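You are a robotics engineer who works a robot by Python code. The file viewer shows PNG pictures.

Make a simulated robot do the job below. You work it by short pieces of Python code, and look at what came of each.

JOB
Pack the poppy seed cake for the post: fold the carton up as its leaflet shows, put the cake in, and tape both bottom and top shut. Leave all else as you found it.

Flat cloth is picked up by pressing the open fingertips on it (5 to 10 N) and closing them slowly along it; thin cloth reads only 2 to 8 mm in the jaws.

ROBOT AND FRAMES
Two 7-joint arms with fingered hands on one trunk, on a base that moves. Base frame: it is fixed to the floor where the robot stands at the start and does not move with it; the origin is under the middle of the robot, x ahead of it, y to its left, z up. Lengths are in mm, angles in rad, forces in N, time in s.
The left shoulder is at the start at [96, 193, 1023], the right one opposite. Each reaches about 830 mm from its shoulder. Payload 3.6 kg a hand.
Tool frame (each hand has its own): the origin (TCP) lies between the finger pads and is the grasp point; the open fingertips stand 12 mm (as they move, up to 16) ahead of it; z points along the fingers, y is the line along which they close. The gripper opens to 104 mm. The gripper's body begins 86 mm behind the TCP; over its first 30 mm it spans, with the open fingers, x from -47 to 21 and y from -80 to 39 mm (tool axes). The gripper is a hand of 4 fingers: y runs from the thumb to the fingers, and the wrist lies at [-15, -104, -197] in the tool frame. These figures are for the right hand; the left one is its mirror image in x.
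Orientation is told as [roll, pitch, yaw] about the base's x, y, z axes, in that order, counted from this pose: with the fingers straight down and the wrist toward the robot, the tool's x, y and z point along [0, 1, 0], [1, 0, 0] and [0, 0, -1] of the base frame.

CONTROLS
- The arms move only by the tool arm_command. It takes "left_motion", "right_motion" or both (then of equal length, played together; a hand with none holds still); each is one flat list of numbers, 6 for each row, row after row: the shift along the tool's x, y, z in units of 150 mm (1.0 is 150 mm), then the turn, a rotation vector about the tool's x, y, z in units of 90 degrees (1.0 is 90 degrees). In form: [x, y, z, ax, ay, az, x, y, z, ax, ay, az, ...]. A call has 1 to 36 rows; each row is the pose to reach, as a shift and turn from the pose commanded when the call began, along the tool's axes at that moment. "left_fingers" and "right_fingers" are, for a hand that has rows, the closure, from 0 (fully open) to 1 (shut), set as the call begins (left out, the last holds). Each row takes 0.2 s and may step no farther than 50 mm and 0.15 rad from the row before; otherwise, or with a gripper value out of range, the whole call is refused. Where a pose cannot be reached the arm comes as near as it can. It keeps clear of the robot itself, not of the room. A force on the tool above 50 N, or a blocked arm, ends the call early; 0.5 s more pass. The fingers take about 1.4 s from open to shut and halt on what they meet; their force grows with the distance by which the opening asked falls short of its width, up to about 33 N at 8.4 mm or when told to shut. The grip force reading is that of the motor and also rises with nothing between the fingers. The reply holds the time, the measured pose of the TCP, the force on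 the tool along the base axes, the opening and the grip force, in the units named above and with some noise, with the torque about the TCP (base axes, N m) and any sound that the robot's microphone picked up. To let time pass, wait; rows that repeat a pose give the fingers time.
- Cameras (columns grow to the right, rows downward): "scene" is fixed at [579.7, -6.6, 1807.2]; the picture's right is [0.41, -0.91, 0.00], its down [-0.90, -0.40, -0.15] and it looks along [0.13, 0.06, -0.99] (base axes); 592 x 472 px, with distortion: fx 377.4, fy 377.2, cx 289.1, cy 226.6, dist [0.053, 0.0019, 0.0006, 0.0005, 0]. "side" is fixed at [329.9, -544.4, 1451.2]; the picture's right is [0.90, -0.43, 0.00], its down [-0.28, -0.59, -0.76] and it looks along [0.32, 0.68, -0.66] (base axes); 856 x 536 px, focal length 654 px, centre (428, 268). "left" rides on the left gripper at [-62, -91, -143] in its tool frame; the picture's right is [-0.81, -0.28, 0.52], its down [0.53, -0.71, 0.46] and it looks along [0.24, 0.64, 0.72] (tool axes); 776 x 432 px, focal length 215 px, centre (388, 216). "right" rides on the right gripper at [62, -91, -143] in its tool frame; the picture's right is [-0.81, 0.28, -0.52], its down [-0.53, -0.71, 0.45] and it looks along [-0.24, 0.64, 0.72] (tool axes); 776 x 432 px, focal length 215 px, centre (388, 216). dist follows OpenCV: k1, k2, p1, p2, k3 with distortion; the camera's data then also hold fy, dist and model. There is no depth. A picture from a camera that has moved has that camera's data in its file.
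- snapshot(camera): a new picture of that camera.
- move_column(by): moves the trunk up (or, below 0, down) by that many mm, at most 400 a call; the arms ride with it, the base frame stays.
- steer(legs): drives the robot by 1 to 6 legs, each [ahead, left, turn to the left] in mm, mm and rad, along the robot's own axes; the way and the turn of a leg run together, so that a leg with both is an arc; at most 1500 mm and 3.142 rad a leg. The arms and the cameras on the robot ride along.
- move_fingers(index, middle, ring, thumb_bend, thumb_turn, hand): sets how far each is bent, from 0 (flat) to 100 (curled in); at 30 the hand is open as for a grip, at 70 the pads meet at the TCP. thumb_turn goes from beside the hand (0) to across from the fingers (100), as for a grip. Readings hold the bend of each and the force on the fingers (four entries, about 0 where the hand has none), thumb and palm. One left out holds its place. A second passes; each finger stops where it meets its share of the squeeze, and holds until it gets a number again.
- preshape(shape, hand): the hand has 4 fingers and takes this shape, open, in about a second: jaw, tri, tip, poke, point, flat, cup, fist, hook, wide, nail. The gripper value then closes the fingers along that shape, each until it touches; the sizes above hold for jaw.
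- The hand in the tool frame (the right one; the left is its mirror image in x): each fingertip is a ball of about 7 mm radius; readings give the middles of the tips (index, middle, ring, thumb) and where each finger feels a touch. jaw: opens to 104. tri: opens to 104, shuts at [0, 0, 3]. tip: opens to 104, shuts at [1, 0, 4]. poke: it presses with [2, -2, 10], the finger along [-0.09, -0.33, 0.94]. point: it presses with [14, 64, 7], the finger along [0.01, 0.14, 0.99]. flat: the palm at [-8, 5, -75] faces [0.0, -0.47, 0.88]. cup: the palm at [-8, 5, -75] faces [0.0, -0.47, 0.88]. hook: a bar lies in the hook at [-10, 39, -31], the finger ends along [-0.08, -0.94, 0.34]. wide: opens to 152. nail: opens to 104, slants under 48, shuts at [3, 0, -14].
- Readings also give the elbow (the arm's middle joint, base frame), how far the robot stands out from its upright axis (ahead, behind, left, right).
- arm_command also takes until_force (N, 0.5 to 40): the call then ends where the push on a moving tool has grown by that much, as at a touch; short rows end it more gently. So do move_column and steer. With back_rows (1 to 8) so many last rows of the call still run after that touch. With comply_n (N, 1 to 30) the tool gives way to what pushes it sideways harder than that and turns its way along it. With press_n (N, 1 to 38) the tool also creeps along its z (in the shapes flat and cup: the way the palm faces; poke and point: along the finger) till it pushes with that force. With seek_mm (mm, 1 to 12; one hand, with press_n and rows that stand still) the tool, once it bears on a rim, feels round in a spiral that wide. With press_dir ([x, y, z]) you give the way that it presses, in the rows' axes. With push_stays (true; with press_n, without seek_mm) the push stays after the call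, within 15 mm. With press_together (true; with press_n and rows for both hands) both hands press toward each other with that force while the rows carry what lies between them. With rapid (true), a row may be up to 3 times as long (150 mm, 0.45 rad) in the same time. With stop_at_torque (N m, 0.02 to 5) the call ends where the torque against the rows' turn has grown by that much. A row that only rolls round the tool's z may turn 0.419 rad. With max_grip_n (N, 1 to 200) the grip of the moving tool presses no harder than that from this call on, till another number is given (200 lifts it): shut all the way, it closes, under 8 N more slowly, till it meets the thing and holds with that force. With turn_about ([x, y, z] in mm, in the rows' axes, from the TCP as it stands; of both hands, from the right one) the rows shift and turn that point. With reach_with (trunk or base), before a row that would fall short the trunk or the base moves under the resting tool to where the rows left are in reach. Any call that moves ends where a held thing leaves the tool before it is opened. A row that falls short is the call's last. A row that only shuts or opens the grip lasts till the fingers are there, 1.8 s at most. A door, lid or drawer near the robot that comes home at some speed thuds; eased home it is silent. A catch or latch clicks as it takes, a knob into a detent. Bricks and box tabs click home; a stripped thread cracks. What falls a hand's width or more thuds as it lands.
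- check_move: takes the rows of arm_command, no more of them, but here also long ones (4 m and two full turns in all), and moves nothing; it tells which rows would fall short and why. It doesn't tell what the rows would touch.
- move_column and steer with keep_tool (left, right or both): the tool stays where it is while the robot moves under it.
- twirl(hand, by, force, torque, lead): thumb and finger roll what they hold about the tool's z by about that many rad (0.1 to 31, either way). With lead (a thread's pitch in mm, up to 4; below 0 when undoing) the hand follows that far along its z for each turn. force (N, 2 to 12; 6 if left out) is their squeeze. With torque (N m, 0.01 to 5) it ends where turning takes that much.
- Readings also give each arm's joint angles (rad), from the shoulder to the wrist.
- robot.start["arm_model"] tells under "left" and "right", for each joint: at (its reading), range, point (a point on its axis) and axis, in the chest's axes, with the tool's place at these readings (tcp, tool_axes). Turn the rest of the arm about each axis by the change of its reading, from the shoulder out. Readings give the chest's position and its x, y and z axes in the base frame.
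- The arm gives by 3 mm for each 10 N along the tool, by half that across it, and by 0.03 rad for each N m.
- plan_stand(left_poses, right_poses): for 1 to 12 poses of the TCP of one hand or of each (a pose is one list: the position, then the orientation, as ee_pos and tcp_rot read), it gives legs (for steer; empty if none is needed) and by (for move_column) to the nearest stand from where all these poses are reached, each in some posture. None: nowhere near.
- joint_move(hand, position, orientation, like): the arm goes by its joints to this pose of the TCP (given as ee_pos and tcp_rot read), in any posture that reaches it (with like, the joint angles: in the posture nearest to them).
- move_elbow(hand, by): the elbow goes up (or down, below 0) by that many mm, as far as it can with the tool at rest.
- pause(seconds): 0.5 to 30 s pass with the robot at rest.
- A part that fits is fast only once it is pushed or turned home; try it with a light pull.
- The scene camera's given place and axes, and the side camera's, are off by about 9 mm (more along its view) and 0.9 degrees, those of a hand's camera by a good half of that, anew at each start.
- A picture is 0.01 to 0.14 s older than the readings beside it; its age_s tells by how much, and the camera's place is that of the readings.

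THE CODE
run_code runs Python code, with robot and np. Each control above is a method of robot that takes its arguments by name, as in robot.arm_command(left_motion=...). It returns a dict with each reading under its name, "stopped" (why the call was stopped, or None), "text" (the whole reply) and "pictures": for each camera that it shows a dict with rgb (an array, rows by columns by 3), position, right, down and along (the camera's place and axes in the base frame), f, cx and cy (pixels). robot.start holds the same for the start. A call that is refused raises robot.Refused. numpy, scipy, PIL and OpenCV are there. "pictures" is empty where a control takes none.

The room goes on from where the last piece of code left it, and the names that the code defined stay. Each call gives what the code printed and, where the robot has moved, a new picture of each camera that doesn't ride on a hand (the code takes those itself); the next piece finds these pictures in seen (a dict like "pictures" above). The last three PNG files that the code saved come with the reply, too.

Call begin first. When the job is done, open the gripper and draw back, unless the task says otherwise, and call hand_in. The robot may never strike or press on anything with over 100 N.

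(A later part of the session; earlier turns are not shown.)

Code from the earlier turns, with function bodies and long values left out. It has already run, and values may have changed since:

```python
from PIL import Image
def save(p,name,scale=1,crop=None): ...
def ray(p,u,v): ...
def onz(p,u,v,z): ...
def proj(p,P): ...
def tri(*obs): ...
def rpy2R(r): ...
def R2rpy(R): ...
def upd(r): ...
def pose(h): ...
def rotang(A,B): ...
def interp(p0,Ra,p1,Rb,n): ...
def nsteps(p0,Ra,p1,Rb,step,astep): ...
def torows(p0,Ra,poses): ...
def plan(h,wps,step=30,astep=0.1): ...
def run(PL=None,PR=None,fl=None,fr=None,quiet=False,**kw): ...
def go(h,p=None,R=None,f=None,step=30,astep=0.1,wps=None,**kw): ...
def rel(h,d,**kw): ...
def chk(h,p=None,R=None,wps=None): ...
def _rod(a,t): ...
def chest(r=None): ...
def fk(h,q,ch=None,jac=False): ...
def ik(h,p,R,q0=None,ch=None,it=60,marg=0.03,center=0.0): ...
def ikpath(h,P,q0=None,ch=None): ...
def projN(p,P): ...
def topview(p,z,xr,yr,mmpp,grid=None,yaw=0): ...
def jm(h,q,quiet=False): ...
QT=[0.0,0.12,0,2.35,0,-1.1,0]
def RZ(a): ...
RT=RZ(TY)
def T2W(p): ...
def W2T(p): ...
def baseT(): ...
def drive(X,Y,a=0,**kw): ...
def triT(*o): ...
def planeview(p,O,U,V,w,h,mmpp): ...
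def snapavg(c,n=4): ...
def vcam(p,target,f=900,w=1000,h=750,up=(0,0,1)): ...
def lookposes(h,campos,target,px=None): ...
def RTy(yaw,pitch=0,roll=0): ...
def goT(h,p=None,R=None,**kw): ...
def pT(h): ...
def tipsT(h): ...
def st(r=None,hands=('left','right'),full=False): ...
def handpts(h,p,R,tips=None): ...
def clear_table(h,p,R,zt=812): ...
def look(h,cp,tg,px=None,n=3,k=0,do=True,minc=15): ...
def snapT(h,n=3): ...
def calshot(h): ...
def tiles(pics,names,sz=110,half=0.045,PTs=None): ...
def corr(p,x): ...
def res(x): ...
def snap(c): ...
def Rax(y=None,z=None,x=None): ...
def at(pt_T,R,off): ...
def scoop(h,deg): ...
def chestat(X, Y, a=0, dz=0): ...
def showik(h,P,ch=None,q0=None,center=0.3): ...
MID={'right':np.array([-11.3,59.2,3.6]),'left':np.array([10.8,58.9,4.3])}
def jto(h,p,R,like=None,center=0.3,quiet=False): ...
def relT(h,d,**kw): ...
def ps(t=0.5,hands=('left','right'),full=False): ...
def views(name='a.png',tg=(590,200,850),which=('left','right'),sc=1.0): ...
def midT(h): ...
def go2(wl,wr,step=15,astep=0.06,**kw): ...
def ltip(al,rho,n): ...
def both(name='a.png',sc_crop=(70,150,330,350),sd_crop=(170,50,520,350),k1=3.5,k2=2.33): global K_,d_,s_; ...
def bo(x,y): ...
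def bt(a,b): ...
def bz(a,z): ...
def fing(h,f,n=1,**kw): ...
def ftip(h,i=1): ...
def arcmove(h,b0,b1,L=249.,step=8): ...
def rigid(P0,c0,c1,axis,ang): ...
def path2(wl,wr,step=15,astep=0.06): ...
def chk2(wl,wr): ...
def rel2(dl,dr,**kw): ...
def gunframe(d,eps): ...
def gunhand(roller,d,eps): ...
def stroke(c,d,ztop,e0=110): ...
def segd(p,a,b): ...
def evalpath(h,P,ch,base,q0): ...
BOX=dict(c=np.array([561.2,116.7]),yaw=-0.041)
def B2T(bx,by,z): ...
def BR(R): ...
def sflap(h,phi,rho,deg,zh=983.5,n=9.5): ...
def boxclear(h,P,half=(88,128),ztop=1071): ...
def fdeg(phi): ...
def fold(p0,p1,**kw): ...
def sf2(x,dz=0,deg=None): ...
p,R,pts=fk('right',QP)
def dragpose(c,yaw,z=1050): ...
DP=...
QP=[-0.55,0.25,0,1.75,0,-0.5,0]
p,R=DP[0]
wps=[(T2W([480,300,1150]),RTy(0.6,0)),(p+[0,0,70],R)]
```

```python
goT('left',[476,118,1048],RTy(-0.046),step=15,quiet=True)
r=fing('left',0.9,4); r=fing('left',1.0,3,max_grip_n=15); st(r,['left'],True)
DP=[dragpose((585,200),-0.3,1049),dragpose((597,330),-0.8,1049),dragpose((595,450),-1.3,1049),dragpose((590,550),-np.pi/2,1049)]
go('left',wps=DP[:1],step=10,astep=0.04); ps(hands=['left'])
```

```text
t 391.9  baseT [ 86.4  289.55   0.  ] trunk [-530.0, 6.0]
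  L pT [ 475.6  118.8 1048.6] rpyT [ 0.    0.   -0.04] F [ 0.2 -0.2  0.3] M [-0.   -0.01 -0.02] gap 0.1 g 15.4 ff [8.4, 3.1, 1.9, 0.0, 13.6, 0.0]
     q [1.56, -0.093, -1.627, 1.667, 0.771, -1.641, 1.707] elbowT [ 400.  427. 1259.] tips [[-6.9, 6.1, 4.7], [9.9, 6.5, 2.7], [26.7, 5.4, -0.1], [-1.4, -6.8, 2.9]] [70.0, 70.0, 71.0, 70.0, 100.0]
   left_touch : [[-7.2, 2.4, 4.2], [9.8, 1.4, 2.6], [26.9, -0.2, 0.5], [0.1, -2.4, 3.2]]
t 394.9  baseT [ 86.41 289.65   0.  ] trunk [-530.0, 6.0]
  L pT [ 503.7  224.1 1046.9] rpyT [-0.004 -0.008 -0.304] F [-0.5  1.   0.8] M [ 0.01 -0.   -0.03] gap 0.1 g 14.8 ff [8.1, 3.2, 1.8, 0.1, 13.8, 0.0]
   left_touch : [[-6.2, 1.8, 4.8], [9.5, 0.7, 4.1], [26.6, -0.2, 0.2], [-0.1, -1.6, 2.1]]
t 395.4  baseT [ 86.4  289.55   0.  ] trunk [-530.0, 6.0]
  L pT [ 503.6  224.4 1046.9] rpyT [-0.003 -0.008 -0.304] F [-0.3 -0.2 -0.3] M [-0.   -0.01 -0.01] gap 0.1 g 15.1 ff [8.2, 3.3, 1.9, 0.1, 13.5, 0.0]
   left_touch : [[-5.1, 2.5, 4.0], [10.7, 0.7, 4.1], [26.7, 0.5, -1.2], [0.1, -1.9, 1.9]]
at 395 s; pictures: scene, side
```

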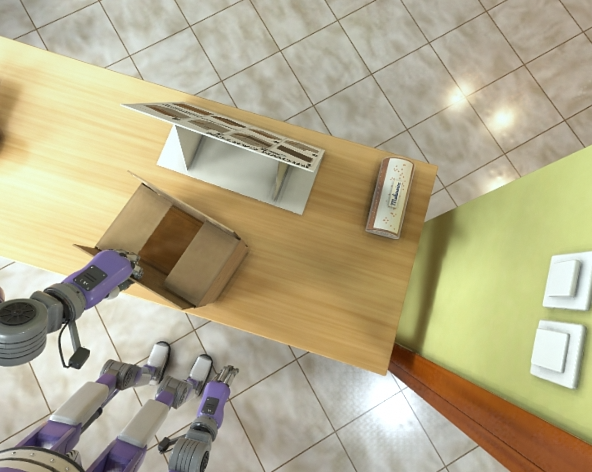

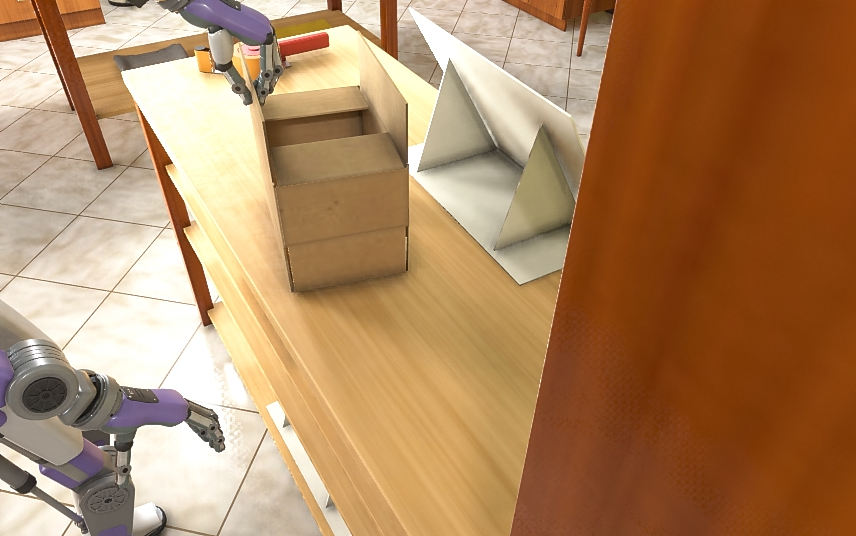

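```python
DP=[dragpose((597,310),-0.8,1048),dragpose((595,420),-1.3,1048),dragpose((590,505),-np.pi/2,1048)]
print(chk('left',wps=DP)[:200])
go('left',wps=DP,step=12,astep=0.05); ps(hands=['left'],full=True)
```

```text
every row is in reach
left fingertips at the last pose, as now bent (base frame): [[516.0, 648.0, 1045.0], [532.0, 650.0, 1045.0], [548.0, 653.0, 1049.0], [519.0, 662.0, 1047.0]]
t 404.6  baseT [ 86.5  289.54   0.  ] trunk [-530.0, 6.0]
  L pT [ 591.9  590.2 1048.2] rpyT [-0.006 -0.001 -1.574] F [ 0.3 -0.1  0.6] M [-0.02 -0.01 -0.01] gap 0.1 g 14.8 ff [8.8, 2.8, 0.8, 0.1, 12.1, 0.0]
   left_touch : [[-4.5, 2.0, 4.7], [11.4, 0.7, 2.6], [27.4, 0.1, -0.2], [0.1, -2.6, 3.3]]
t 405.2  baseT [ 86.41 289.65   0.  ] trunk [-530.0, 6.0]
  L pT [ 591.8  590.4 1048.1] rpyT [-0.007  0.    -1.573] F [-0.1 -0.5  0.4] M [ 0.01 -0.01 -0.04] gap 0.1 g 14.7 ff [8.7, 2.7, 0.6, 0.0, 12.4, 0.0]
     q [1.539, 0.852, -1.457, 0.969, 2.135, -1.443, -1.527] elbowT [ 322.  701. 1271.] tips [[-4.8, 6.0, 3.9], [10.9, 5.7, 3.7], [27.8, 5.5, -0.8], [0.6, -6.7, 2.9]] [70.0, 70.0, 70.0, 70.0, 100.0]
   left_touch : [[-5.4, 1.8, 3.3], [11.7, 1.1, 4.4], [27.2, 0.1, -0.3], [1.5, -1.5, 2.8]]
at 405 s; pictures: scene, side
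```

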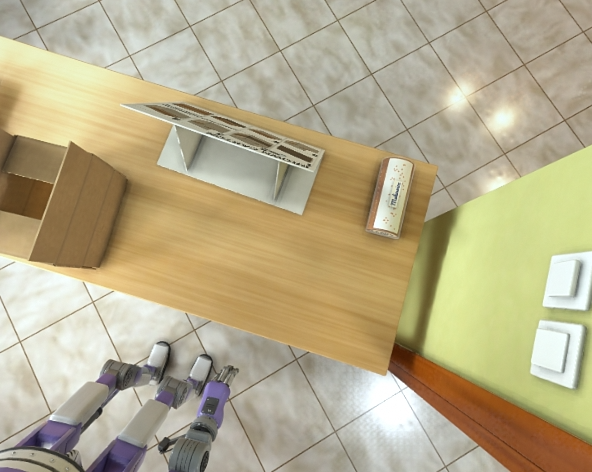

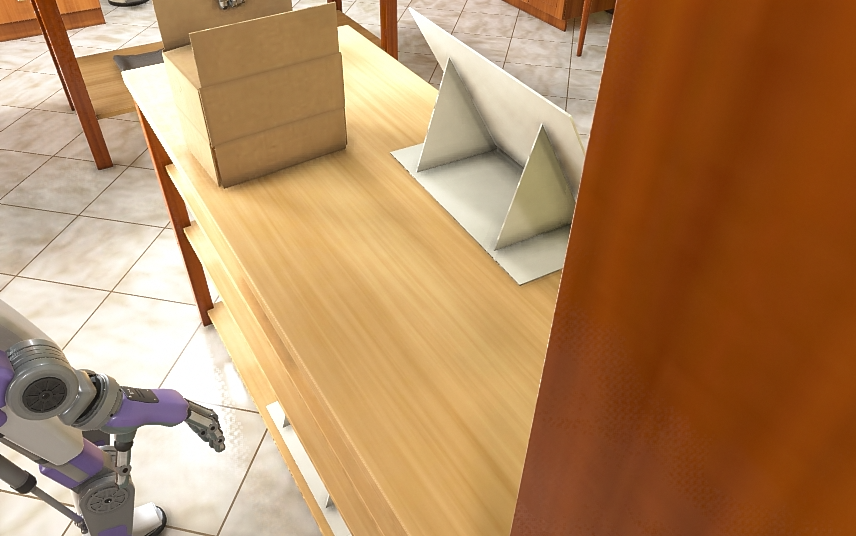

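```python
fing('left',0.5,4,max_grip_n=200)
relT('left',[0,0,70],step=15,quiet=True)
relT('left',[-30,110,30],step=25,quiet=True)
both(sc_crop=(0,110,200,310),sd_crop=(130,0,430,220),k1=3.5,k2=3)
```

```text
at 413 s; pictures: scene, side, a.png
```

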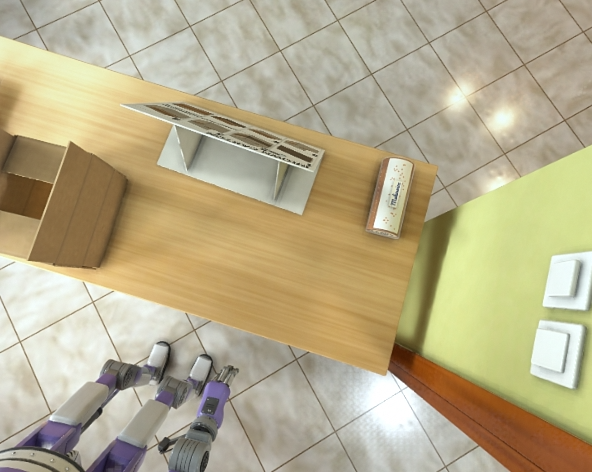

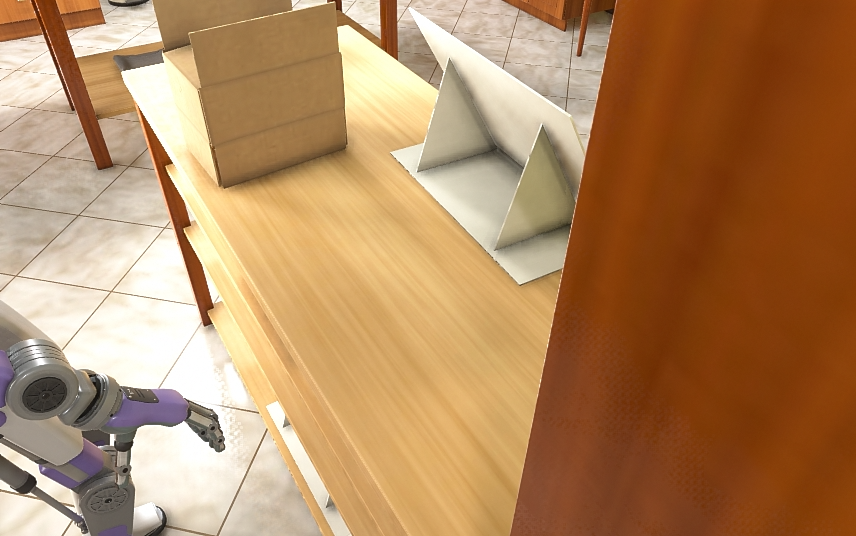

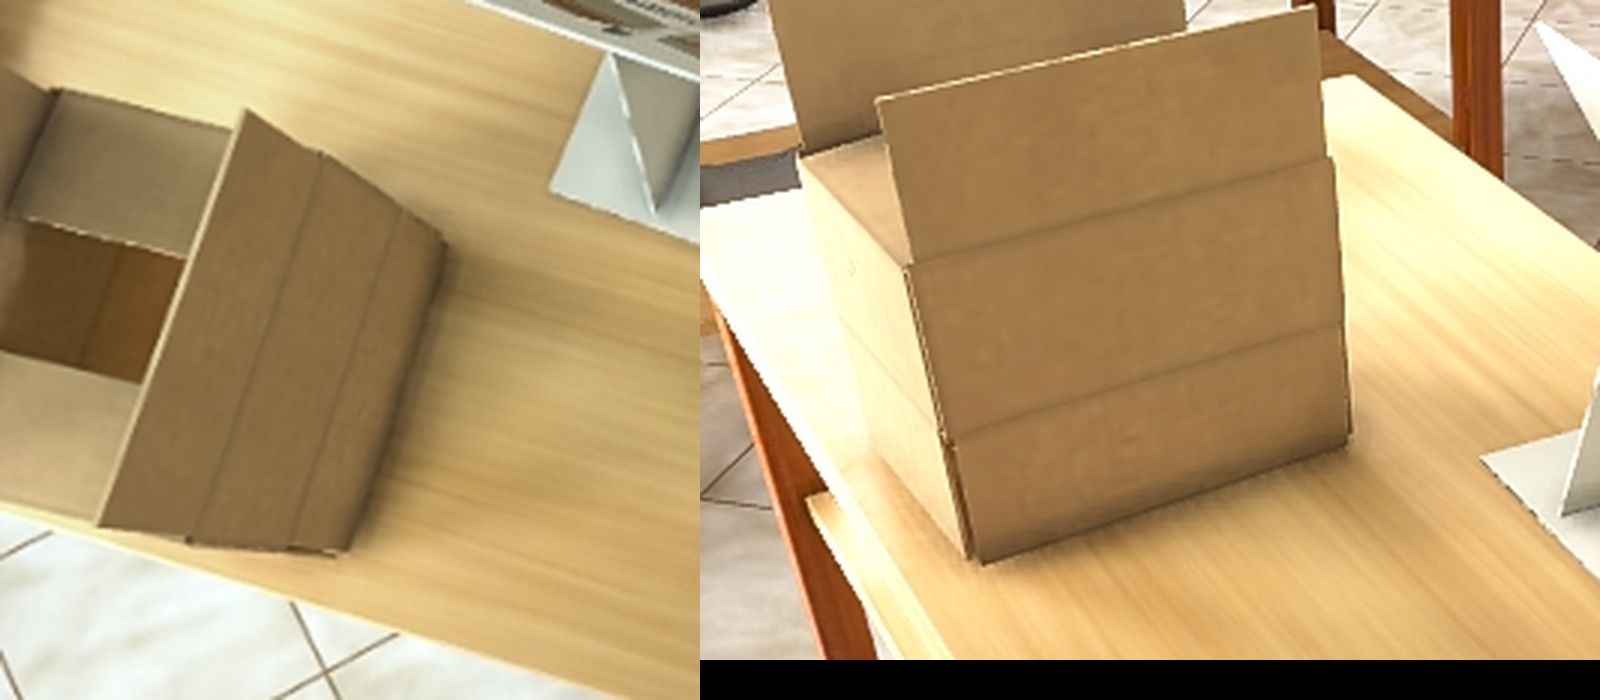

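```python
print(bt((99,525),(877,99)),bt((244,109),(1315,7)),bt((191,539),(908,266)),bt((324,153),(1333,157)),bt((349,551),(982,564)),bt((445,241),(1348,443)))
print(bz((799,152),987),bz((55,90),987))
```

```text
(array([ 480.9,  411.6, 1073. ]), [1.5, 1.5]) (array([ 723.5,  426.8, 1072.6]), [0.2, 0.2]) (array([477.7, 415.1, 985.1]), [0.7, 0.7]) (array([728.6, 428.1, 986.9]), [0.3, 0.3]) (array([480.4, 412.4, 800.8]), [0.3, 0.3]) (array([725.4, 430.4, 798.8]), [0.1, 0.1])
[467.7 584.7 987. ] [718.1 598.5 987. ]
at 413 s; pictures: none, as the robot has not moved
```

```python
BOX=dict(c=np.array([598,506.6]),yaw=0.055)
drive(-100,290,0)
jm('right',[-0.2,0.2,0,2.3,0,-1.0,0],True)
def lflap(h,phi,rho,deg,zh=986.5,n=9.5,bx=0):
    s=1 if h=='left' else -1; a=np.radians(phi)
    return at(B2T(bx,s*(85.5-rho*np.sin(a)+n*np.cos(a)),zh+rho*np.cos(a)+n*np.sin(a)),BR(scoop(h,deg)),MID[h])
# poses relative to the future stand
def shifted(P,b_future):
    b=baseT(); Rr=RZ(b[2]-b_future[2]); return (T2W([b[0],b[1],0])+Rr@(P[0]-T2W([b_future[0],b_future[1],0])),Rr@P[1])
bf=(190,484,0.055)
for h in ('left','right'):
    P=shifted(lflap(h,0,50,80,n=70),bf)
    jto(h,*P,like=[0.8,0.9,-0.6,1.8,1.7,-1.3,2.1])
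    upd(robot.move_fingers(hand=h,index=30,middle=30,ring=30,thumb_bend=72))
drive(-100,468,0.055)
drive(*bf)
st(full=True)
```

```text
drive None [-103.982  290.917   -0.003]
t 423.4  baseT [-104.18  290.94   -0.  ] trunk [-529.0, 7.0]
  L pT [ 314.9  439.3 1096.1] rpyT [-0.019  1.4    1.548] F [ 0.   0.2 -0.3] M [0. 0. 0.] gap 51.4 g 0.0 ff [0.0, 0.0, 0.0, 0.0, 0.1, 0.0]
     q [0.969, 1.066, -0.829, 1.784, 1.895, -1.292, 2.079] elbowT [  42.  746. 1206.] tips [[-6.5, 33.6, 3.9], [10.8, 32.7, 3.9], [27.5, 33.0, 1.6], [-0.5, -34.5, 3.5]] [50.0, 50.0, 50.0, 50.0, 100.0]
t 427.6  baseT [-104.18  290.94   -0.  ] trunk [-529.0, 7.0]
  R pT [ 315.5  140.4 1095.4] rpyT [-0.003  1.394 -1.575] F [-0.5 -0.5  0.8] M [ 0.02 -0.    0.  ] gap 97.6 g 0.0 ff [0.0, 0.0, 0.1, 0.1, 0.0, 0.0]
     q [0.946, 1.066, -0.798, 1.787, 1.883, -1.306, 2.091] elbowT [  45. -167. 1204.] tips [[6.0, 57.3, 3.4], [-10.6, 59.1, 3.8], [-28.0, 60.2, 0.3], [-0.5, -60.0, 0.4]] [31.0, 30.0, 30.0, 34.0, 97.0]
drive None [-100.797  467.299    0.066]
drive None [188.667 483.879   0.042]
t 433.7  baseT [188.67 483.88   0.04] trunk [-529.0, 7.0]
  L pT [ 599.4  650.8 1095. ] rpyT [-0.026  1.4    1.585] F [ 0.4 -0.4 -0.6] M [ 0.01 -0.03 -0.02] gap 48.0 g 0.0 ff [0.1, 0.0, 0.0, 0.1, 0.0, 0.0]
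     q [0.97, 1.065, -0.829, 1.782, 1.895, -1.292, 2.077] elbowT [ 313.  948. 1207.] tips [[-6.2, 58.1, 3.6], [11.4, 58.8, 3.0], [28.2, 59.5, -0.2], [-3.7, -4.6, 2.4]] [30.0, 30.0, 30.0, 75.0, 100.0]
  R pT [ 612.   353.3 1094.7] rpyT [ 0.002  1.395 -1.529] F [ 1.3  0.5 -0.1] M [0.   0.04 0.02] gap 47.4 g 0.1 ff [0.1, 0.0, 0.0, 0.0, 0.1, 0.0]
     q [0.946, 1.065, -0.796, 1.789, 1.881, -1.304, 2.089] elbowT [ 352.   38. 1202.] tips [[6.0, 57.3, 3.4], [-10.6, 59.1, 3.8], [-28.0, 60.2, 0.3], [7.0, -5.1, 3.1]] [31.0, 30.0, 30.0, 76.0, 98.0]
at 434 s; pictures: scene, side
```

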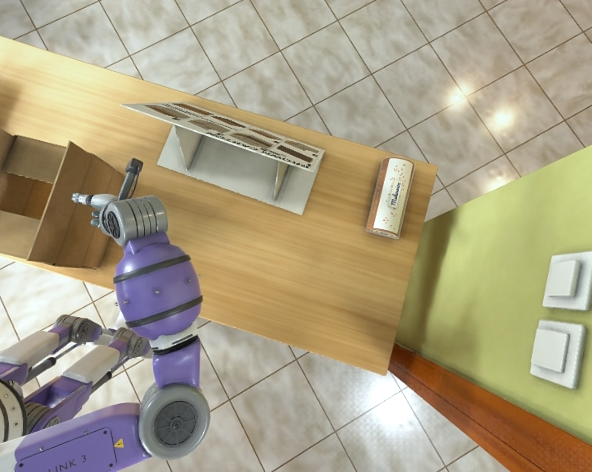

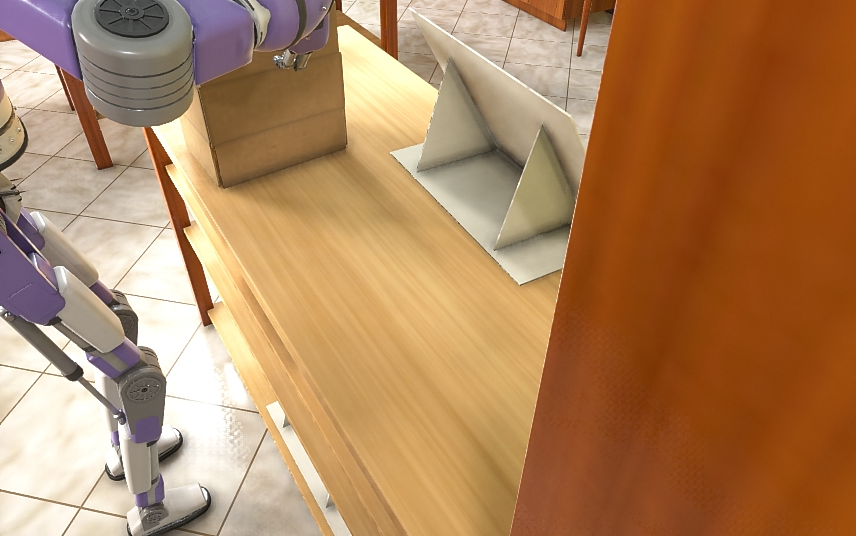

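```python
def ldeg(phi): return np.interp(phi,[0,45,90],[80,76,70])
def lfold(p0,p1,rho=49,**kw):
    ph=np.linspace(p0,p1,int(abs(p1-p0)/6)+2)[1:]
    return go2([lflap('left',x,rho,ldeg(x),**kw) for x in ph],[lflap('right',x,rho,ldeg(x),**kw) for x in ph],step=8,quiet=True)
go2([lflap('left',0,52,80,n=14)],[lflap('right',0,52,80,n=14)],step=12,quiet=True); st()
lfold(0,25,52); ps()
lfold(25,60,51); ps()
views('b.png')
```

```text
t 435.4  baseT [188.98 483.94   0.04] trunk [-529.0, 7.0]
  L pT [ 602.7  600.4 1097. ] rpyT [-0.013  1.391  1.612] F [0.4 0.6 0.5] M [0.   0.   0.01] gap 48.0 g 0.0 ff [0.1, 0.0, 0.0, 0.0, 0.1, 0.0]
  R pT [ 614.8  413.5 1097. ] rpyT [ 0.001  1.394 -1.518] F [ 0.  -0.5 -0.6] M [ 0.    0.02 -0.03] gap 47.4 g 0.0 ff [0.1, 0.0, 0.0, 0.1, 0.1, 0.0]
t 437.6  baseT [188.88 483.96   0.04] trunk [-529.0, 7.0]
  L pT [ 605.2  574.4 1096. ] rpyT [0.017 1.351 1.645] F [-0.6  7.5  0.4] M [ 0.41  0.02 -0.07] gap 48.0 g 3.4 ff [0.1, 6.4, 0.0, 0.0, 0.1, 0.0]
  R pT [ 613.7  443.6 1100.6] rpyT [ 0.026  1.348 -1.489] F [ 0.5 -6.7  1.9] M [-0.37 -0.04  0.03] gap 47.5 g 3.9 ff [0.4, 7.0, 0.0, 0.0, 0.0, 0.0]
   left_touch : [None, [9.3, 62.2, 13.8], None, None]
   right_touch : [[5.5, 57.8, 10.1], [-9.1, 56.9, 9.8], None, None]
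t 440.1  baseT [188.88 483.96   0.04] trunk [-529.0, 7.0]
  L pT [ 606.7  540.3 1080.4] rpyT [0.001 1.292 1.624] F [-0.1  5.2  3.2] M [ 0.23  0.07 -0.04] gap 47.6 g 2.8 ff [0.1, 4.8, 0.0, 0.0, 0.0, 0.0]
  R pT [ 607.6  475.3 1077. ] rpyT [-0.015  1.296 -1.526] F [-0.7 -3.1  4.4] M [-0.23  0.09  0.04] gap 47.0 g 2.6 ff [0.0, 5.4, 0.0, 0.0, 0.0, 0.1]
   left_touch : [None, [11.1, 55.2, 15.0], None, None]
   right_touch : [None, [-8.8, 67.9, 5.7], None, None]
at 440 s; pictures: scene, side, b.png
```

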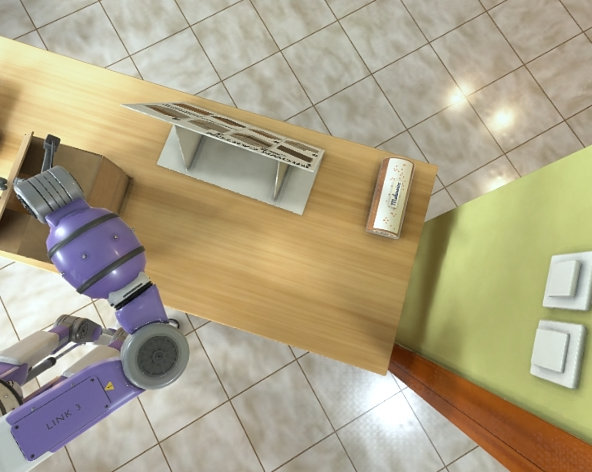

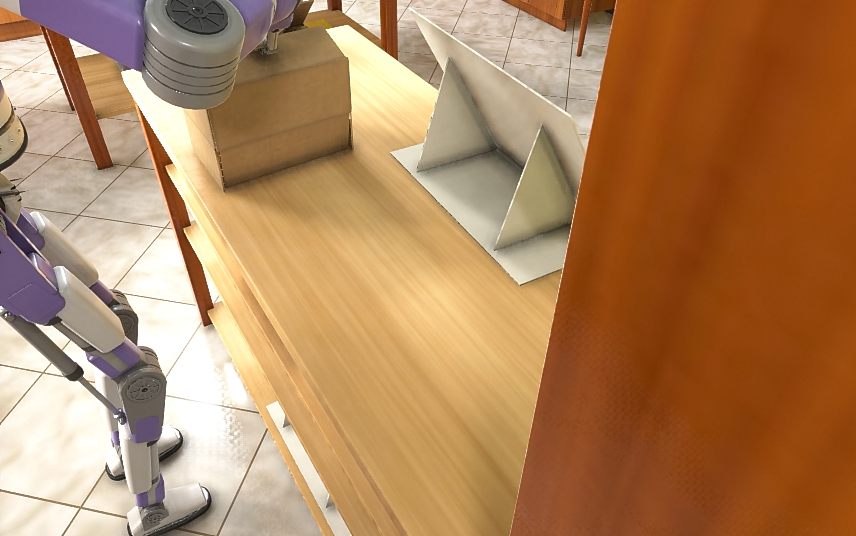

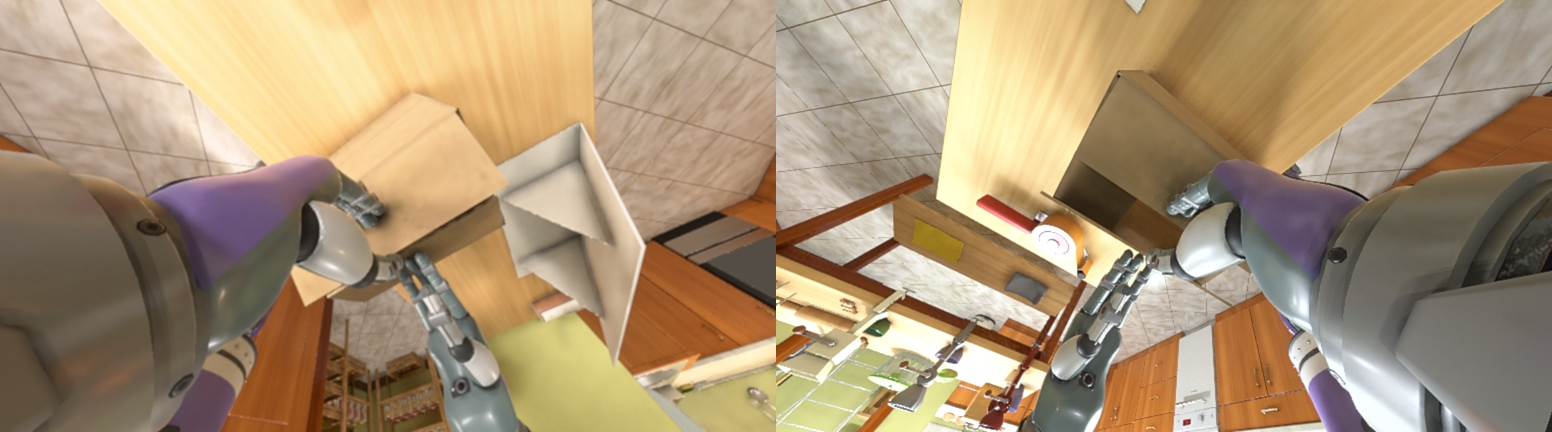

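```python
both(sc_crop=(0,110,200,310),sd_crop=(130,0,430,220),k1=3.5,k2=3)
a=snap('left'); b=snap('right')
save(np.vstack([np.array(Image.fromarray(a['rgb'][60:340,260:560]).resize((750,700),Image.LANCZOS)),np.array(Image.fromarray(b['rgb'][50:330,240:540]).resize((750,700),Image.LANCZOS))]),'b.png')
print(tipsT('left').round(),tipsT('right').round())
```

```text
[[ 612.  553. 1024.]
 [ 599.  546. 1029.]
 [ 578.  555. 1023.]
 [ 611.  537. 1084.]] [[ 614.  463. 1021.]
 [ 600.  458. 1017.]
 [ 581.  457. 1017.]
 [ 614.  480. 1081.]]
at 441 s; pictures: a.png, b.png
```

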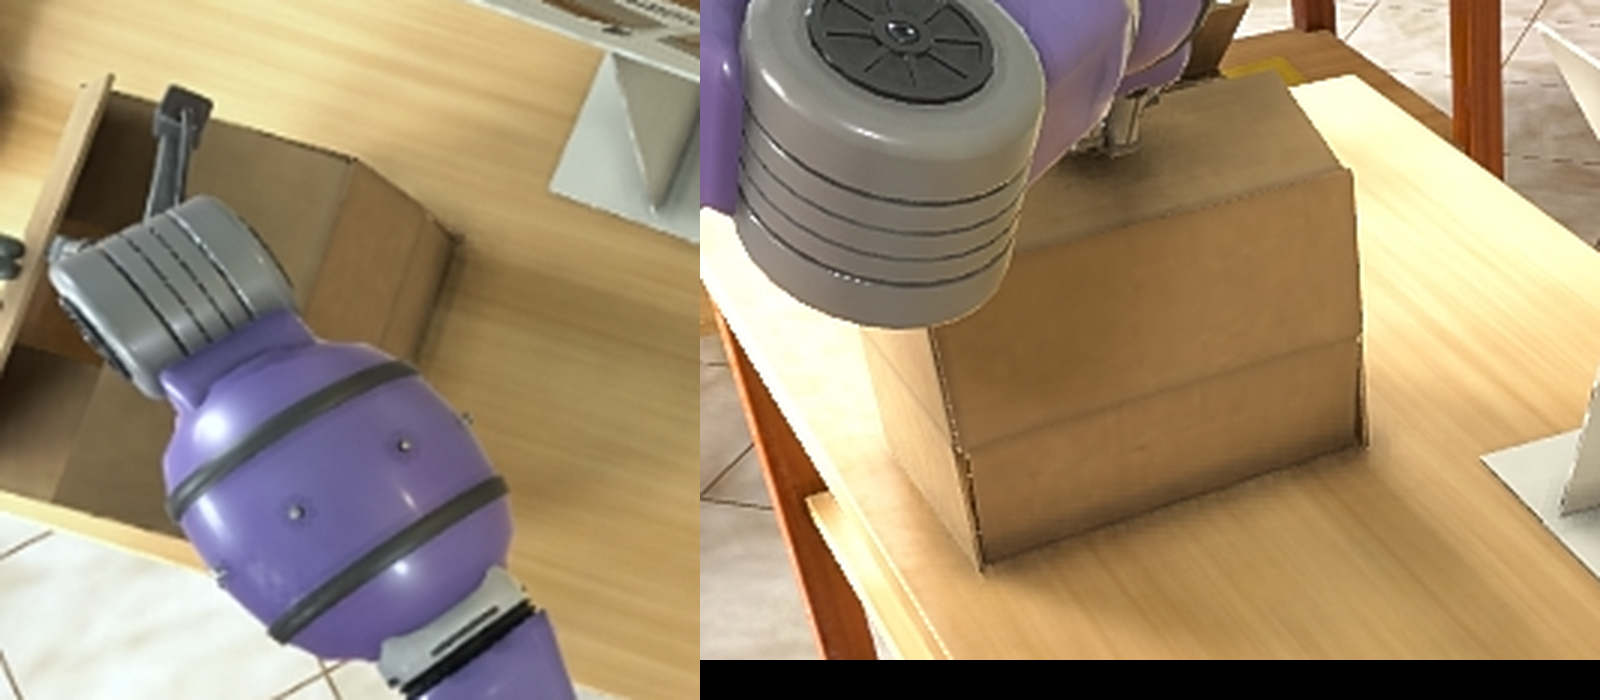

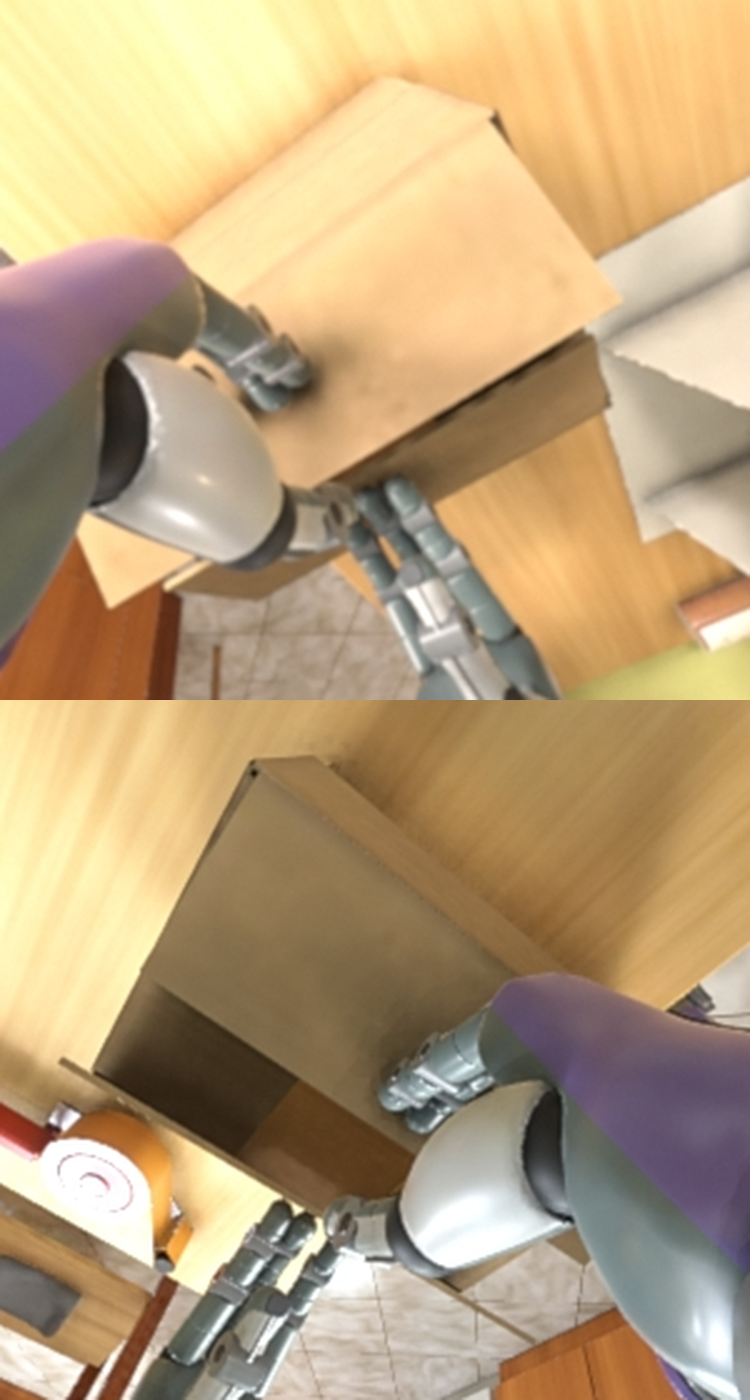

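```python
def hb(which,x,y):
    return (a,260+x/2.5,60+y/2.5) if which=='l' else (b,240+x/2.5,50+(y-700)/2.5)
print('far right top',triT(bo(354,159),bo(1351,170),hb('r',255,763)))
print('far right low crease',triT(bo(432,215),bo(1362,338)))
print('far right bottom long',bz((1355,443),800),'short',bz((1368,446),800),bz((463,237),800))
print('near right bottom',bz((984,565),800),bz((983,572),800))
print('far left top',triT(hb('l',493,112),hb('r',97,1073)))
print('left flap tip',triT(hb('l',622,298),hb('r',62,1060),bo(112,73),bo(1246,3)))
print('right flap tip',triT(hb('r',143,972),bo(1276,71),bo(205,120)))
```

```text
far right top (array([730.7, 409.4, 985.7]), [0.2, 0.4, 0.3])
far right low crease (array([727.5, 403.2, 884.1]), [0.2, 0.2])
far right bottom long [728.5 426.3 800. ] short [733.9 418.8 800. ] [732.1 417.9 800. ]
near right bottom [481.1 412.3 800. ] [478.2 405.6 800. ]
far left top (array([728.1, 579.2, 986.5]), [2.3, 2.3])
left flap tip (array([ 726.2,  521.8, 1048.5]), [3.5, 0.6, 0.5, 3.6])
right flap tip (array([ 722.1,  485.7, 1018.7]), [2.6, 0.4, 2.6])
at 441 s; pictures: none, as the robot has not moved
```

```python
rel2([0,1,-13],[0,13,0],step=2.5,quiet=True); ps()
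print(tipsT('left').round(),tipsT('right').round())
both(sc_crop=(0,110,200,310),sd_crop=(130,0,430,220),k1=3.5,k2=3)
```

```text
t 442.8  baseT [188.88 483.96   0.04] trunk [-529.0, 7.0]
  L pT [ 606.9  540.3 1068.1] rpyT [0.013 1.293 1.635] F [-3.1  4.3  9.7] M [0.35 0.12 0.  ] gap 51.4 g 5.6 ff [3.0, 7.7, 0.0, 0.0, 0.1, 0.0]
  R pT [ 609.3  489.9 1075.8] rpyT [-0.002  1.299 -1.515] F [ 1.2 -1.9  2.7] M [-0.12 -0.03  0.02] gap 48.5 g 1.3 ff [0.1, 2.7, 0.0, 0.1, 0.0, 0.1]
   left_touch : [[-6.0, 64.8, 1.0], [7.7, 60.2, 9.9], None, None]
   right_touch : [None, [-11.7, 67.0, 6.3], None, None]
[[ 612.  556. 1008.]
 [ 601.  552. 1013.]
 [ 578.  555. 1011.]
 [ 610.  537. 1072.]] [[ 616.  478. 1020.]
 [ 597.  476. 1016.]
 [ 581.  472. 1019.]
 [ 616.  495. 1080.]]
at 443 s; pictures: scene, side, a.png
```

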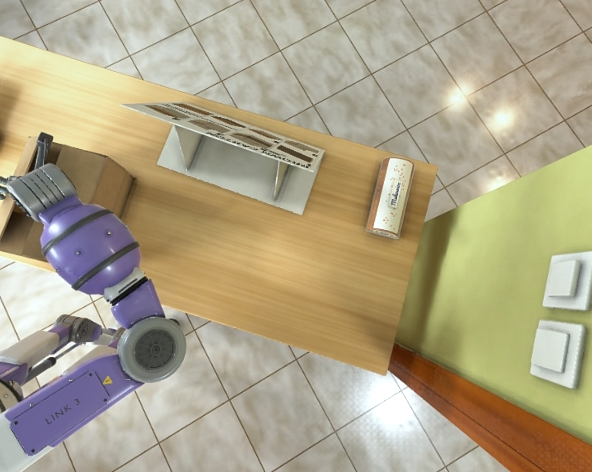

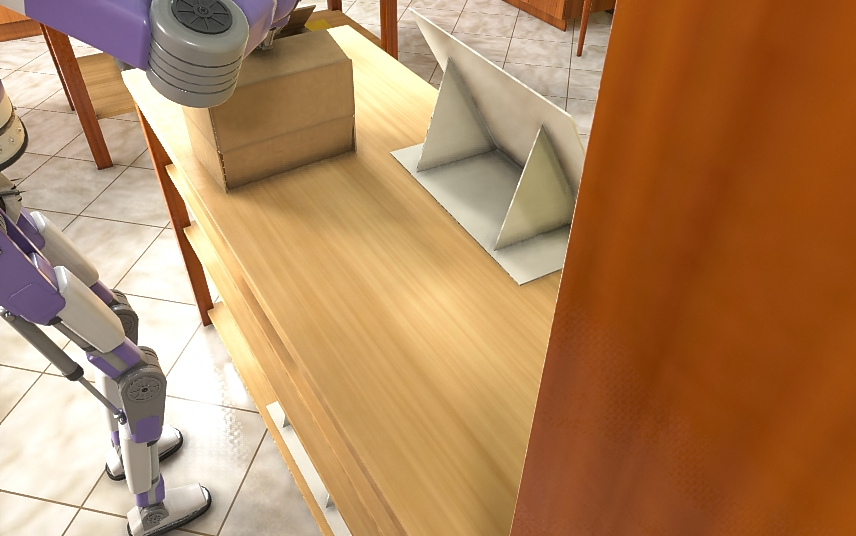

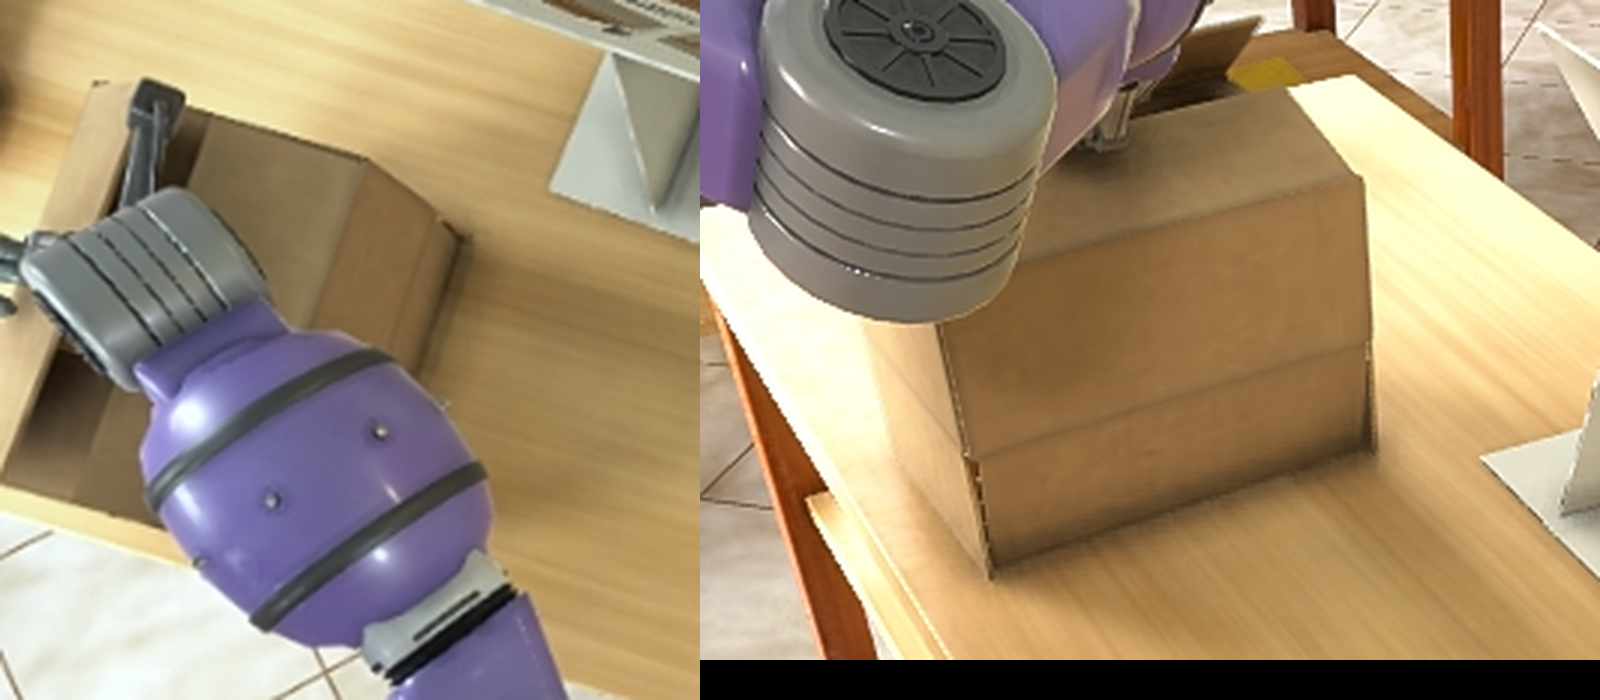

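```python
rel2([0,10,12],[0,0,4],step=2,quiet=True)
rel2([0,25,25],[0,-20,25],step=4,quiet=True)
rel2([0,50,25],[0,-60,35],step=12,quiet=True); ps(1)
rel2([0,20,0],[-60,-100,20],step=25,quiet=True)
both(sc_crop=(0,110,200,310),sd_crop=(130,0,430,220),k1=3.5,k2=3)
```

```text
t 450.4  baseT [188.98 483.94   0.04] trunk [-529.0, 7.0]
  L pT [ 606.6  623.3 1126.7] rpyT [-0.003  1.302  1.619] F [-0.2  0.2 -0. ] M [ 0.02 -0.04  0.  ] gap 45.7 g 0.1 ff [0.0, 0.0, 0.1, 0.0, 0.0, 0.0]
  R pT [ 609.9  409.6 1139.2] rpyT [-0.01   1.303 -1.523] F [ 0.   0.1 -0. ] M [ 0.    0.   -0.02] gap 48.4 g 0.1 ff [0.1, 0.0, 0.0, 0.0, 0.0, 0.0]
at 452 s; pictures: scene, side, a.png
```

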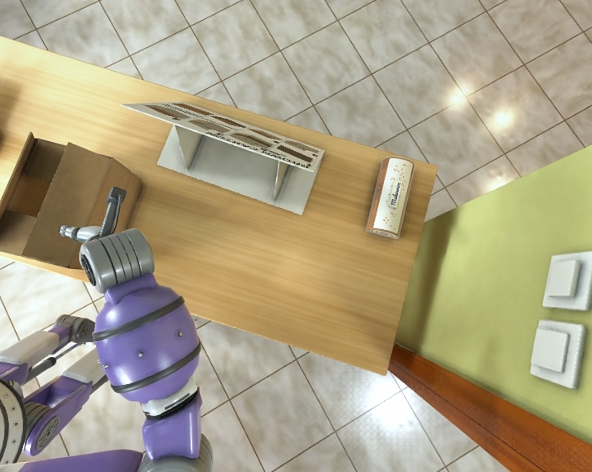

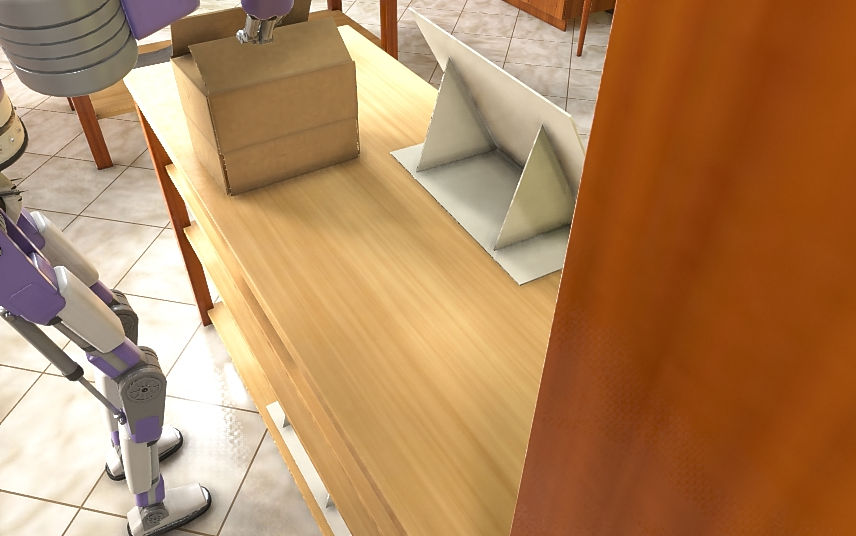

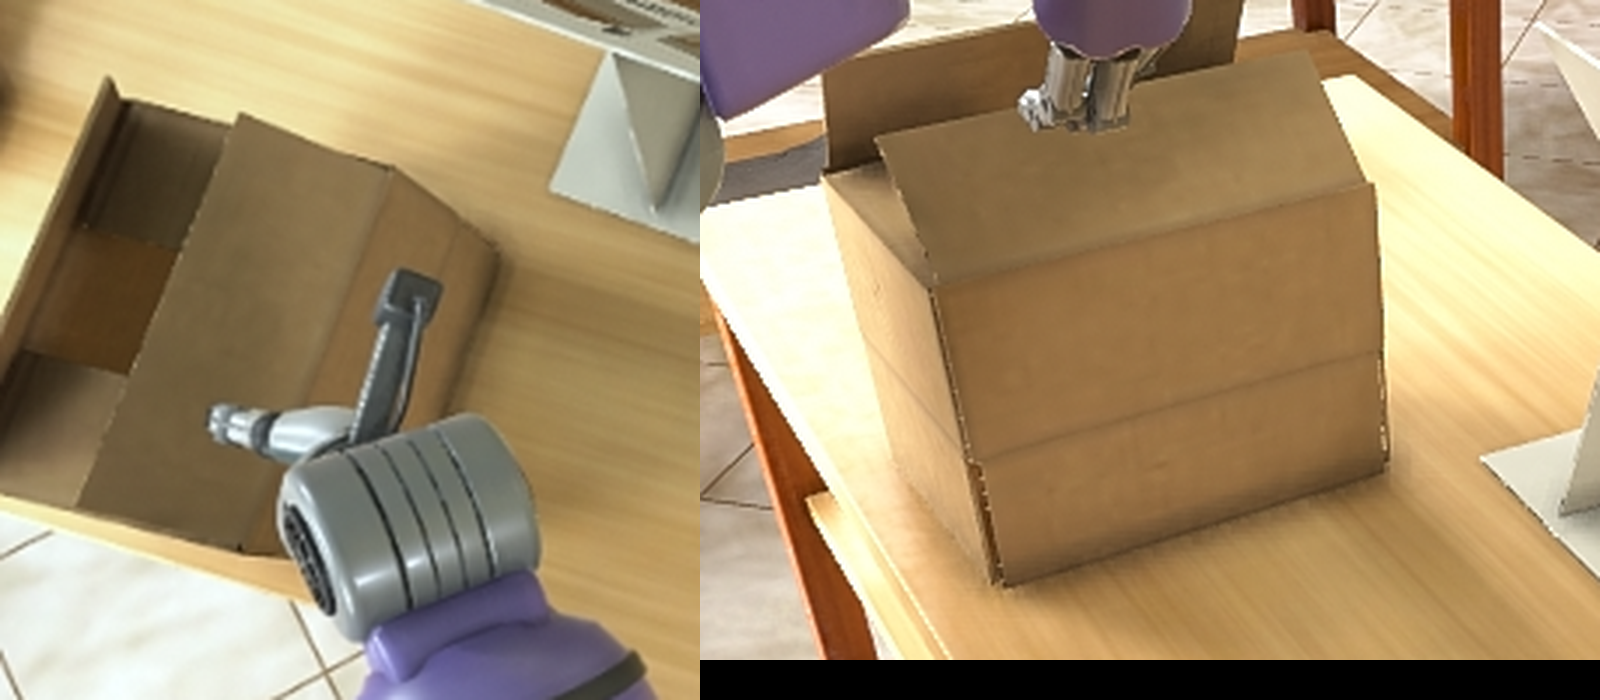

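```python
print('far right top',bt((392,167),(1372,184)),'near right top',bt((240,551),(933,286)))
print('bottom',bz((1005,586),800),bz((1386,470),800))
print('far left top',bz((118,96),987),'near left top',bz((824,174),987))
print('right flap tip',bt((239,113),(1310,50)),bt((78,506),(876,137)))
print('left flap tip',bz((107,75),1060),bz((822,72),1060),bz((107,75),1055),bz((822,72),1055))
```

```text
far right top (array([732.3, 385.5, 985.9]), [0.8, 0.8]) near right top (array([480.1, 383.5, 987. ]), [0.1, 0.1])
bottom [484.3 385.6 800. ] [730.3 387.3 800. ]
far left top [726.  561.1 987. ] near left top [471.4 547.5 987. ]
right flap tip (array([ 727.6,  449.1, 1041.6]), [0.8, 0.8]) (array([ 483.8,  447.8, 1040.6]), [1.2, 1.2])
left flap tip [ 722.4  514.8 1060. ] [ 473.6  497.4 1060. ] [ 723.4  518.8 1055. ] [ 476.3  511.2 1055. ]
at 452 s; pictures: none, as the robot has not moved
```

```python
BOX=dict(c=np.array([605,470.5]),yaw=0.012)
def straddle(fL,fR,rho=58,bx=0,zh=986.5,n=8.5,dz=0,tilt=0):
    def tp(f): 
        a=np.radians(f); return np.array([85.5-rho*np.sin(a)+n*np.cos(a),zh+rho*np.cos(a)+n*np.sin(a)])
    l=tp(fL); r_=tp(fR)*[-1,1]; v=r_-l; half=np.linalg.norm(v)/2; v/=2*half; m=(l+r_)/2
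    R=BR(Rax(y=[0,v[0],v[1]],z=[0,-v[1],v[0]]))
    return at(B2T(bx,m[0],m[1]+dz),R,[5,0,4.3]), float(np.clip((59.3-half)/52,0,1))
upd(robot.preshape(shape='jaw',hand='left'))
P,f=straddle(35,48,dz=60); print(f,W2T(P[0]),R2rpy(RT.T@P[1]))
showik('left',[P,straddle(90,90)[0]],q0=[1.4,0.85,-1.4,1.3,2.1,-1.4,-1.5])
st(full=True)
```

```text
0.10648138596640996 [ 599.937  475.704 1099.546] [ 0.     0.068 -1.559]
l err 0.0 0.0 q [ 1.52  0.49 -1.32  1.7   1.66 -1.22 -0.45] elb [ 467.  812. 1257.] wr [ 614.  567. 1303.]
l err 0.0 0.0 q [ 1.24  0.48 -1.26  1.64  1.49 -1.11 -0.59] elb [ 443.  808. 1181.] wr [ 614.  575. 1196.]
t 452.6  baseT [188.98 483.94   0.04] trunk [-529.0, 7.0]
  L pT [ 607.8  644.1 1127.3] rpyT [-0.003  1.302  1.619] F [ 0.4  0.5 -0.8] M [ 0.01 -0.03  0.03] gap 98.8 g 0.0 ff [0.0, 0.0, 0.1, 0.0, 0.0, 0.0]
     q [1.094, 1.019, -0.831, 1.806, 1.82, -1.41, 2.238] elbowT [ 336.  938. 1217.] tips [[-6.0, 57.4, 3.1], [10.5, 58.8, 3.7], [27.6, 58.9, 0.6], [0.2, -59.0, 2.9]] [31.0, 30.0, 30.0, 33.0, 97.0]
  R pT [ 549.3  310.2 1158.7] rpyT [-0.009  1.303 -1.522] F [ 0.5 -1.2 -0.6] M [-0.01 -0.02  0.01] gap 48.4 g 0.1 ff [0.0, 0.1, 0.0, 0.1, 0.0, 0.1]
     q [0.974, 1.332, -0.707, 2.019, 2.025, -1.382, 2.166] elbowT [ 303.    0. 1263.] tips [[5.9, 57.5, 3.1], [-11.3, 59.4, 3.7], [-27.0, 59.6, -0.2], [7.0, -5.1, 3.1]] [31.0, 30.0, 30.0, 76.0, 98.0]
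at 453 s; pictures: scene, side
```

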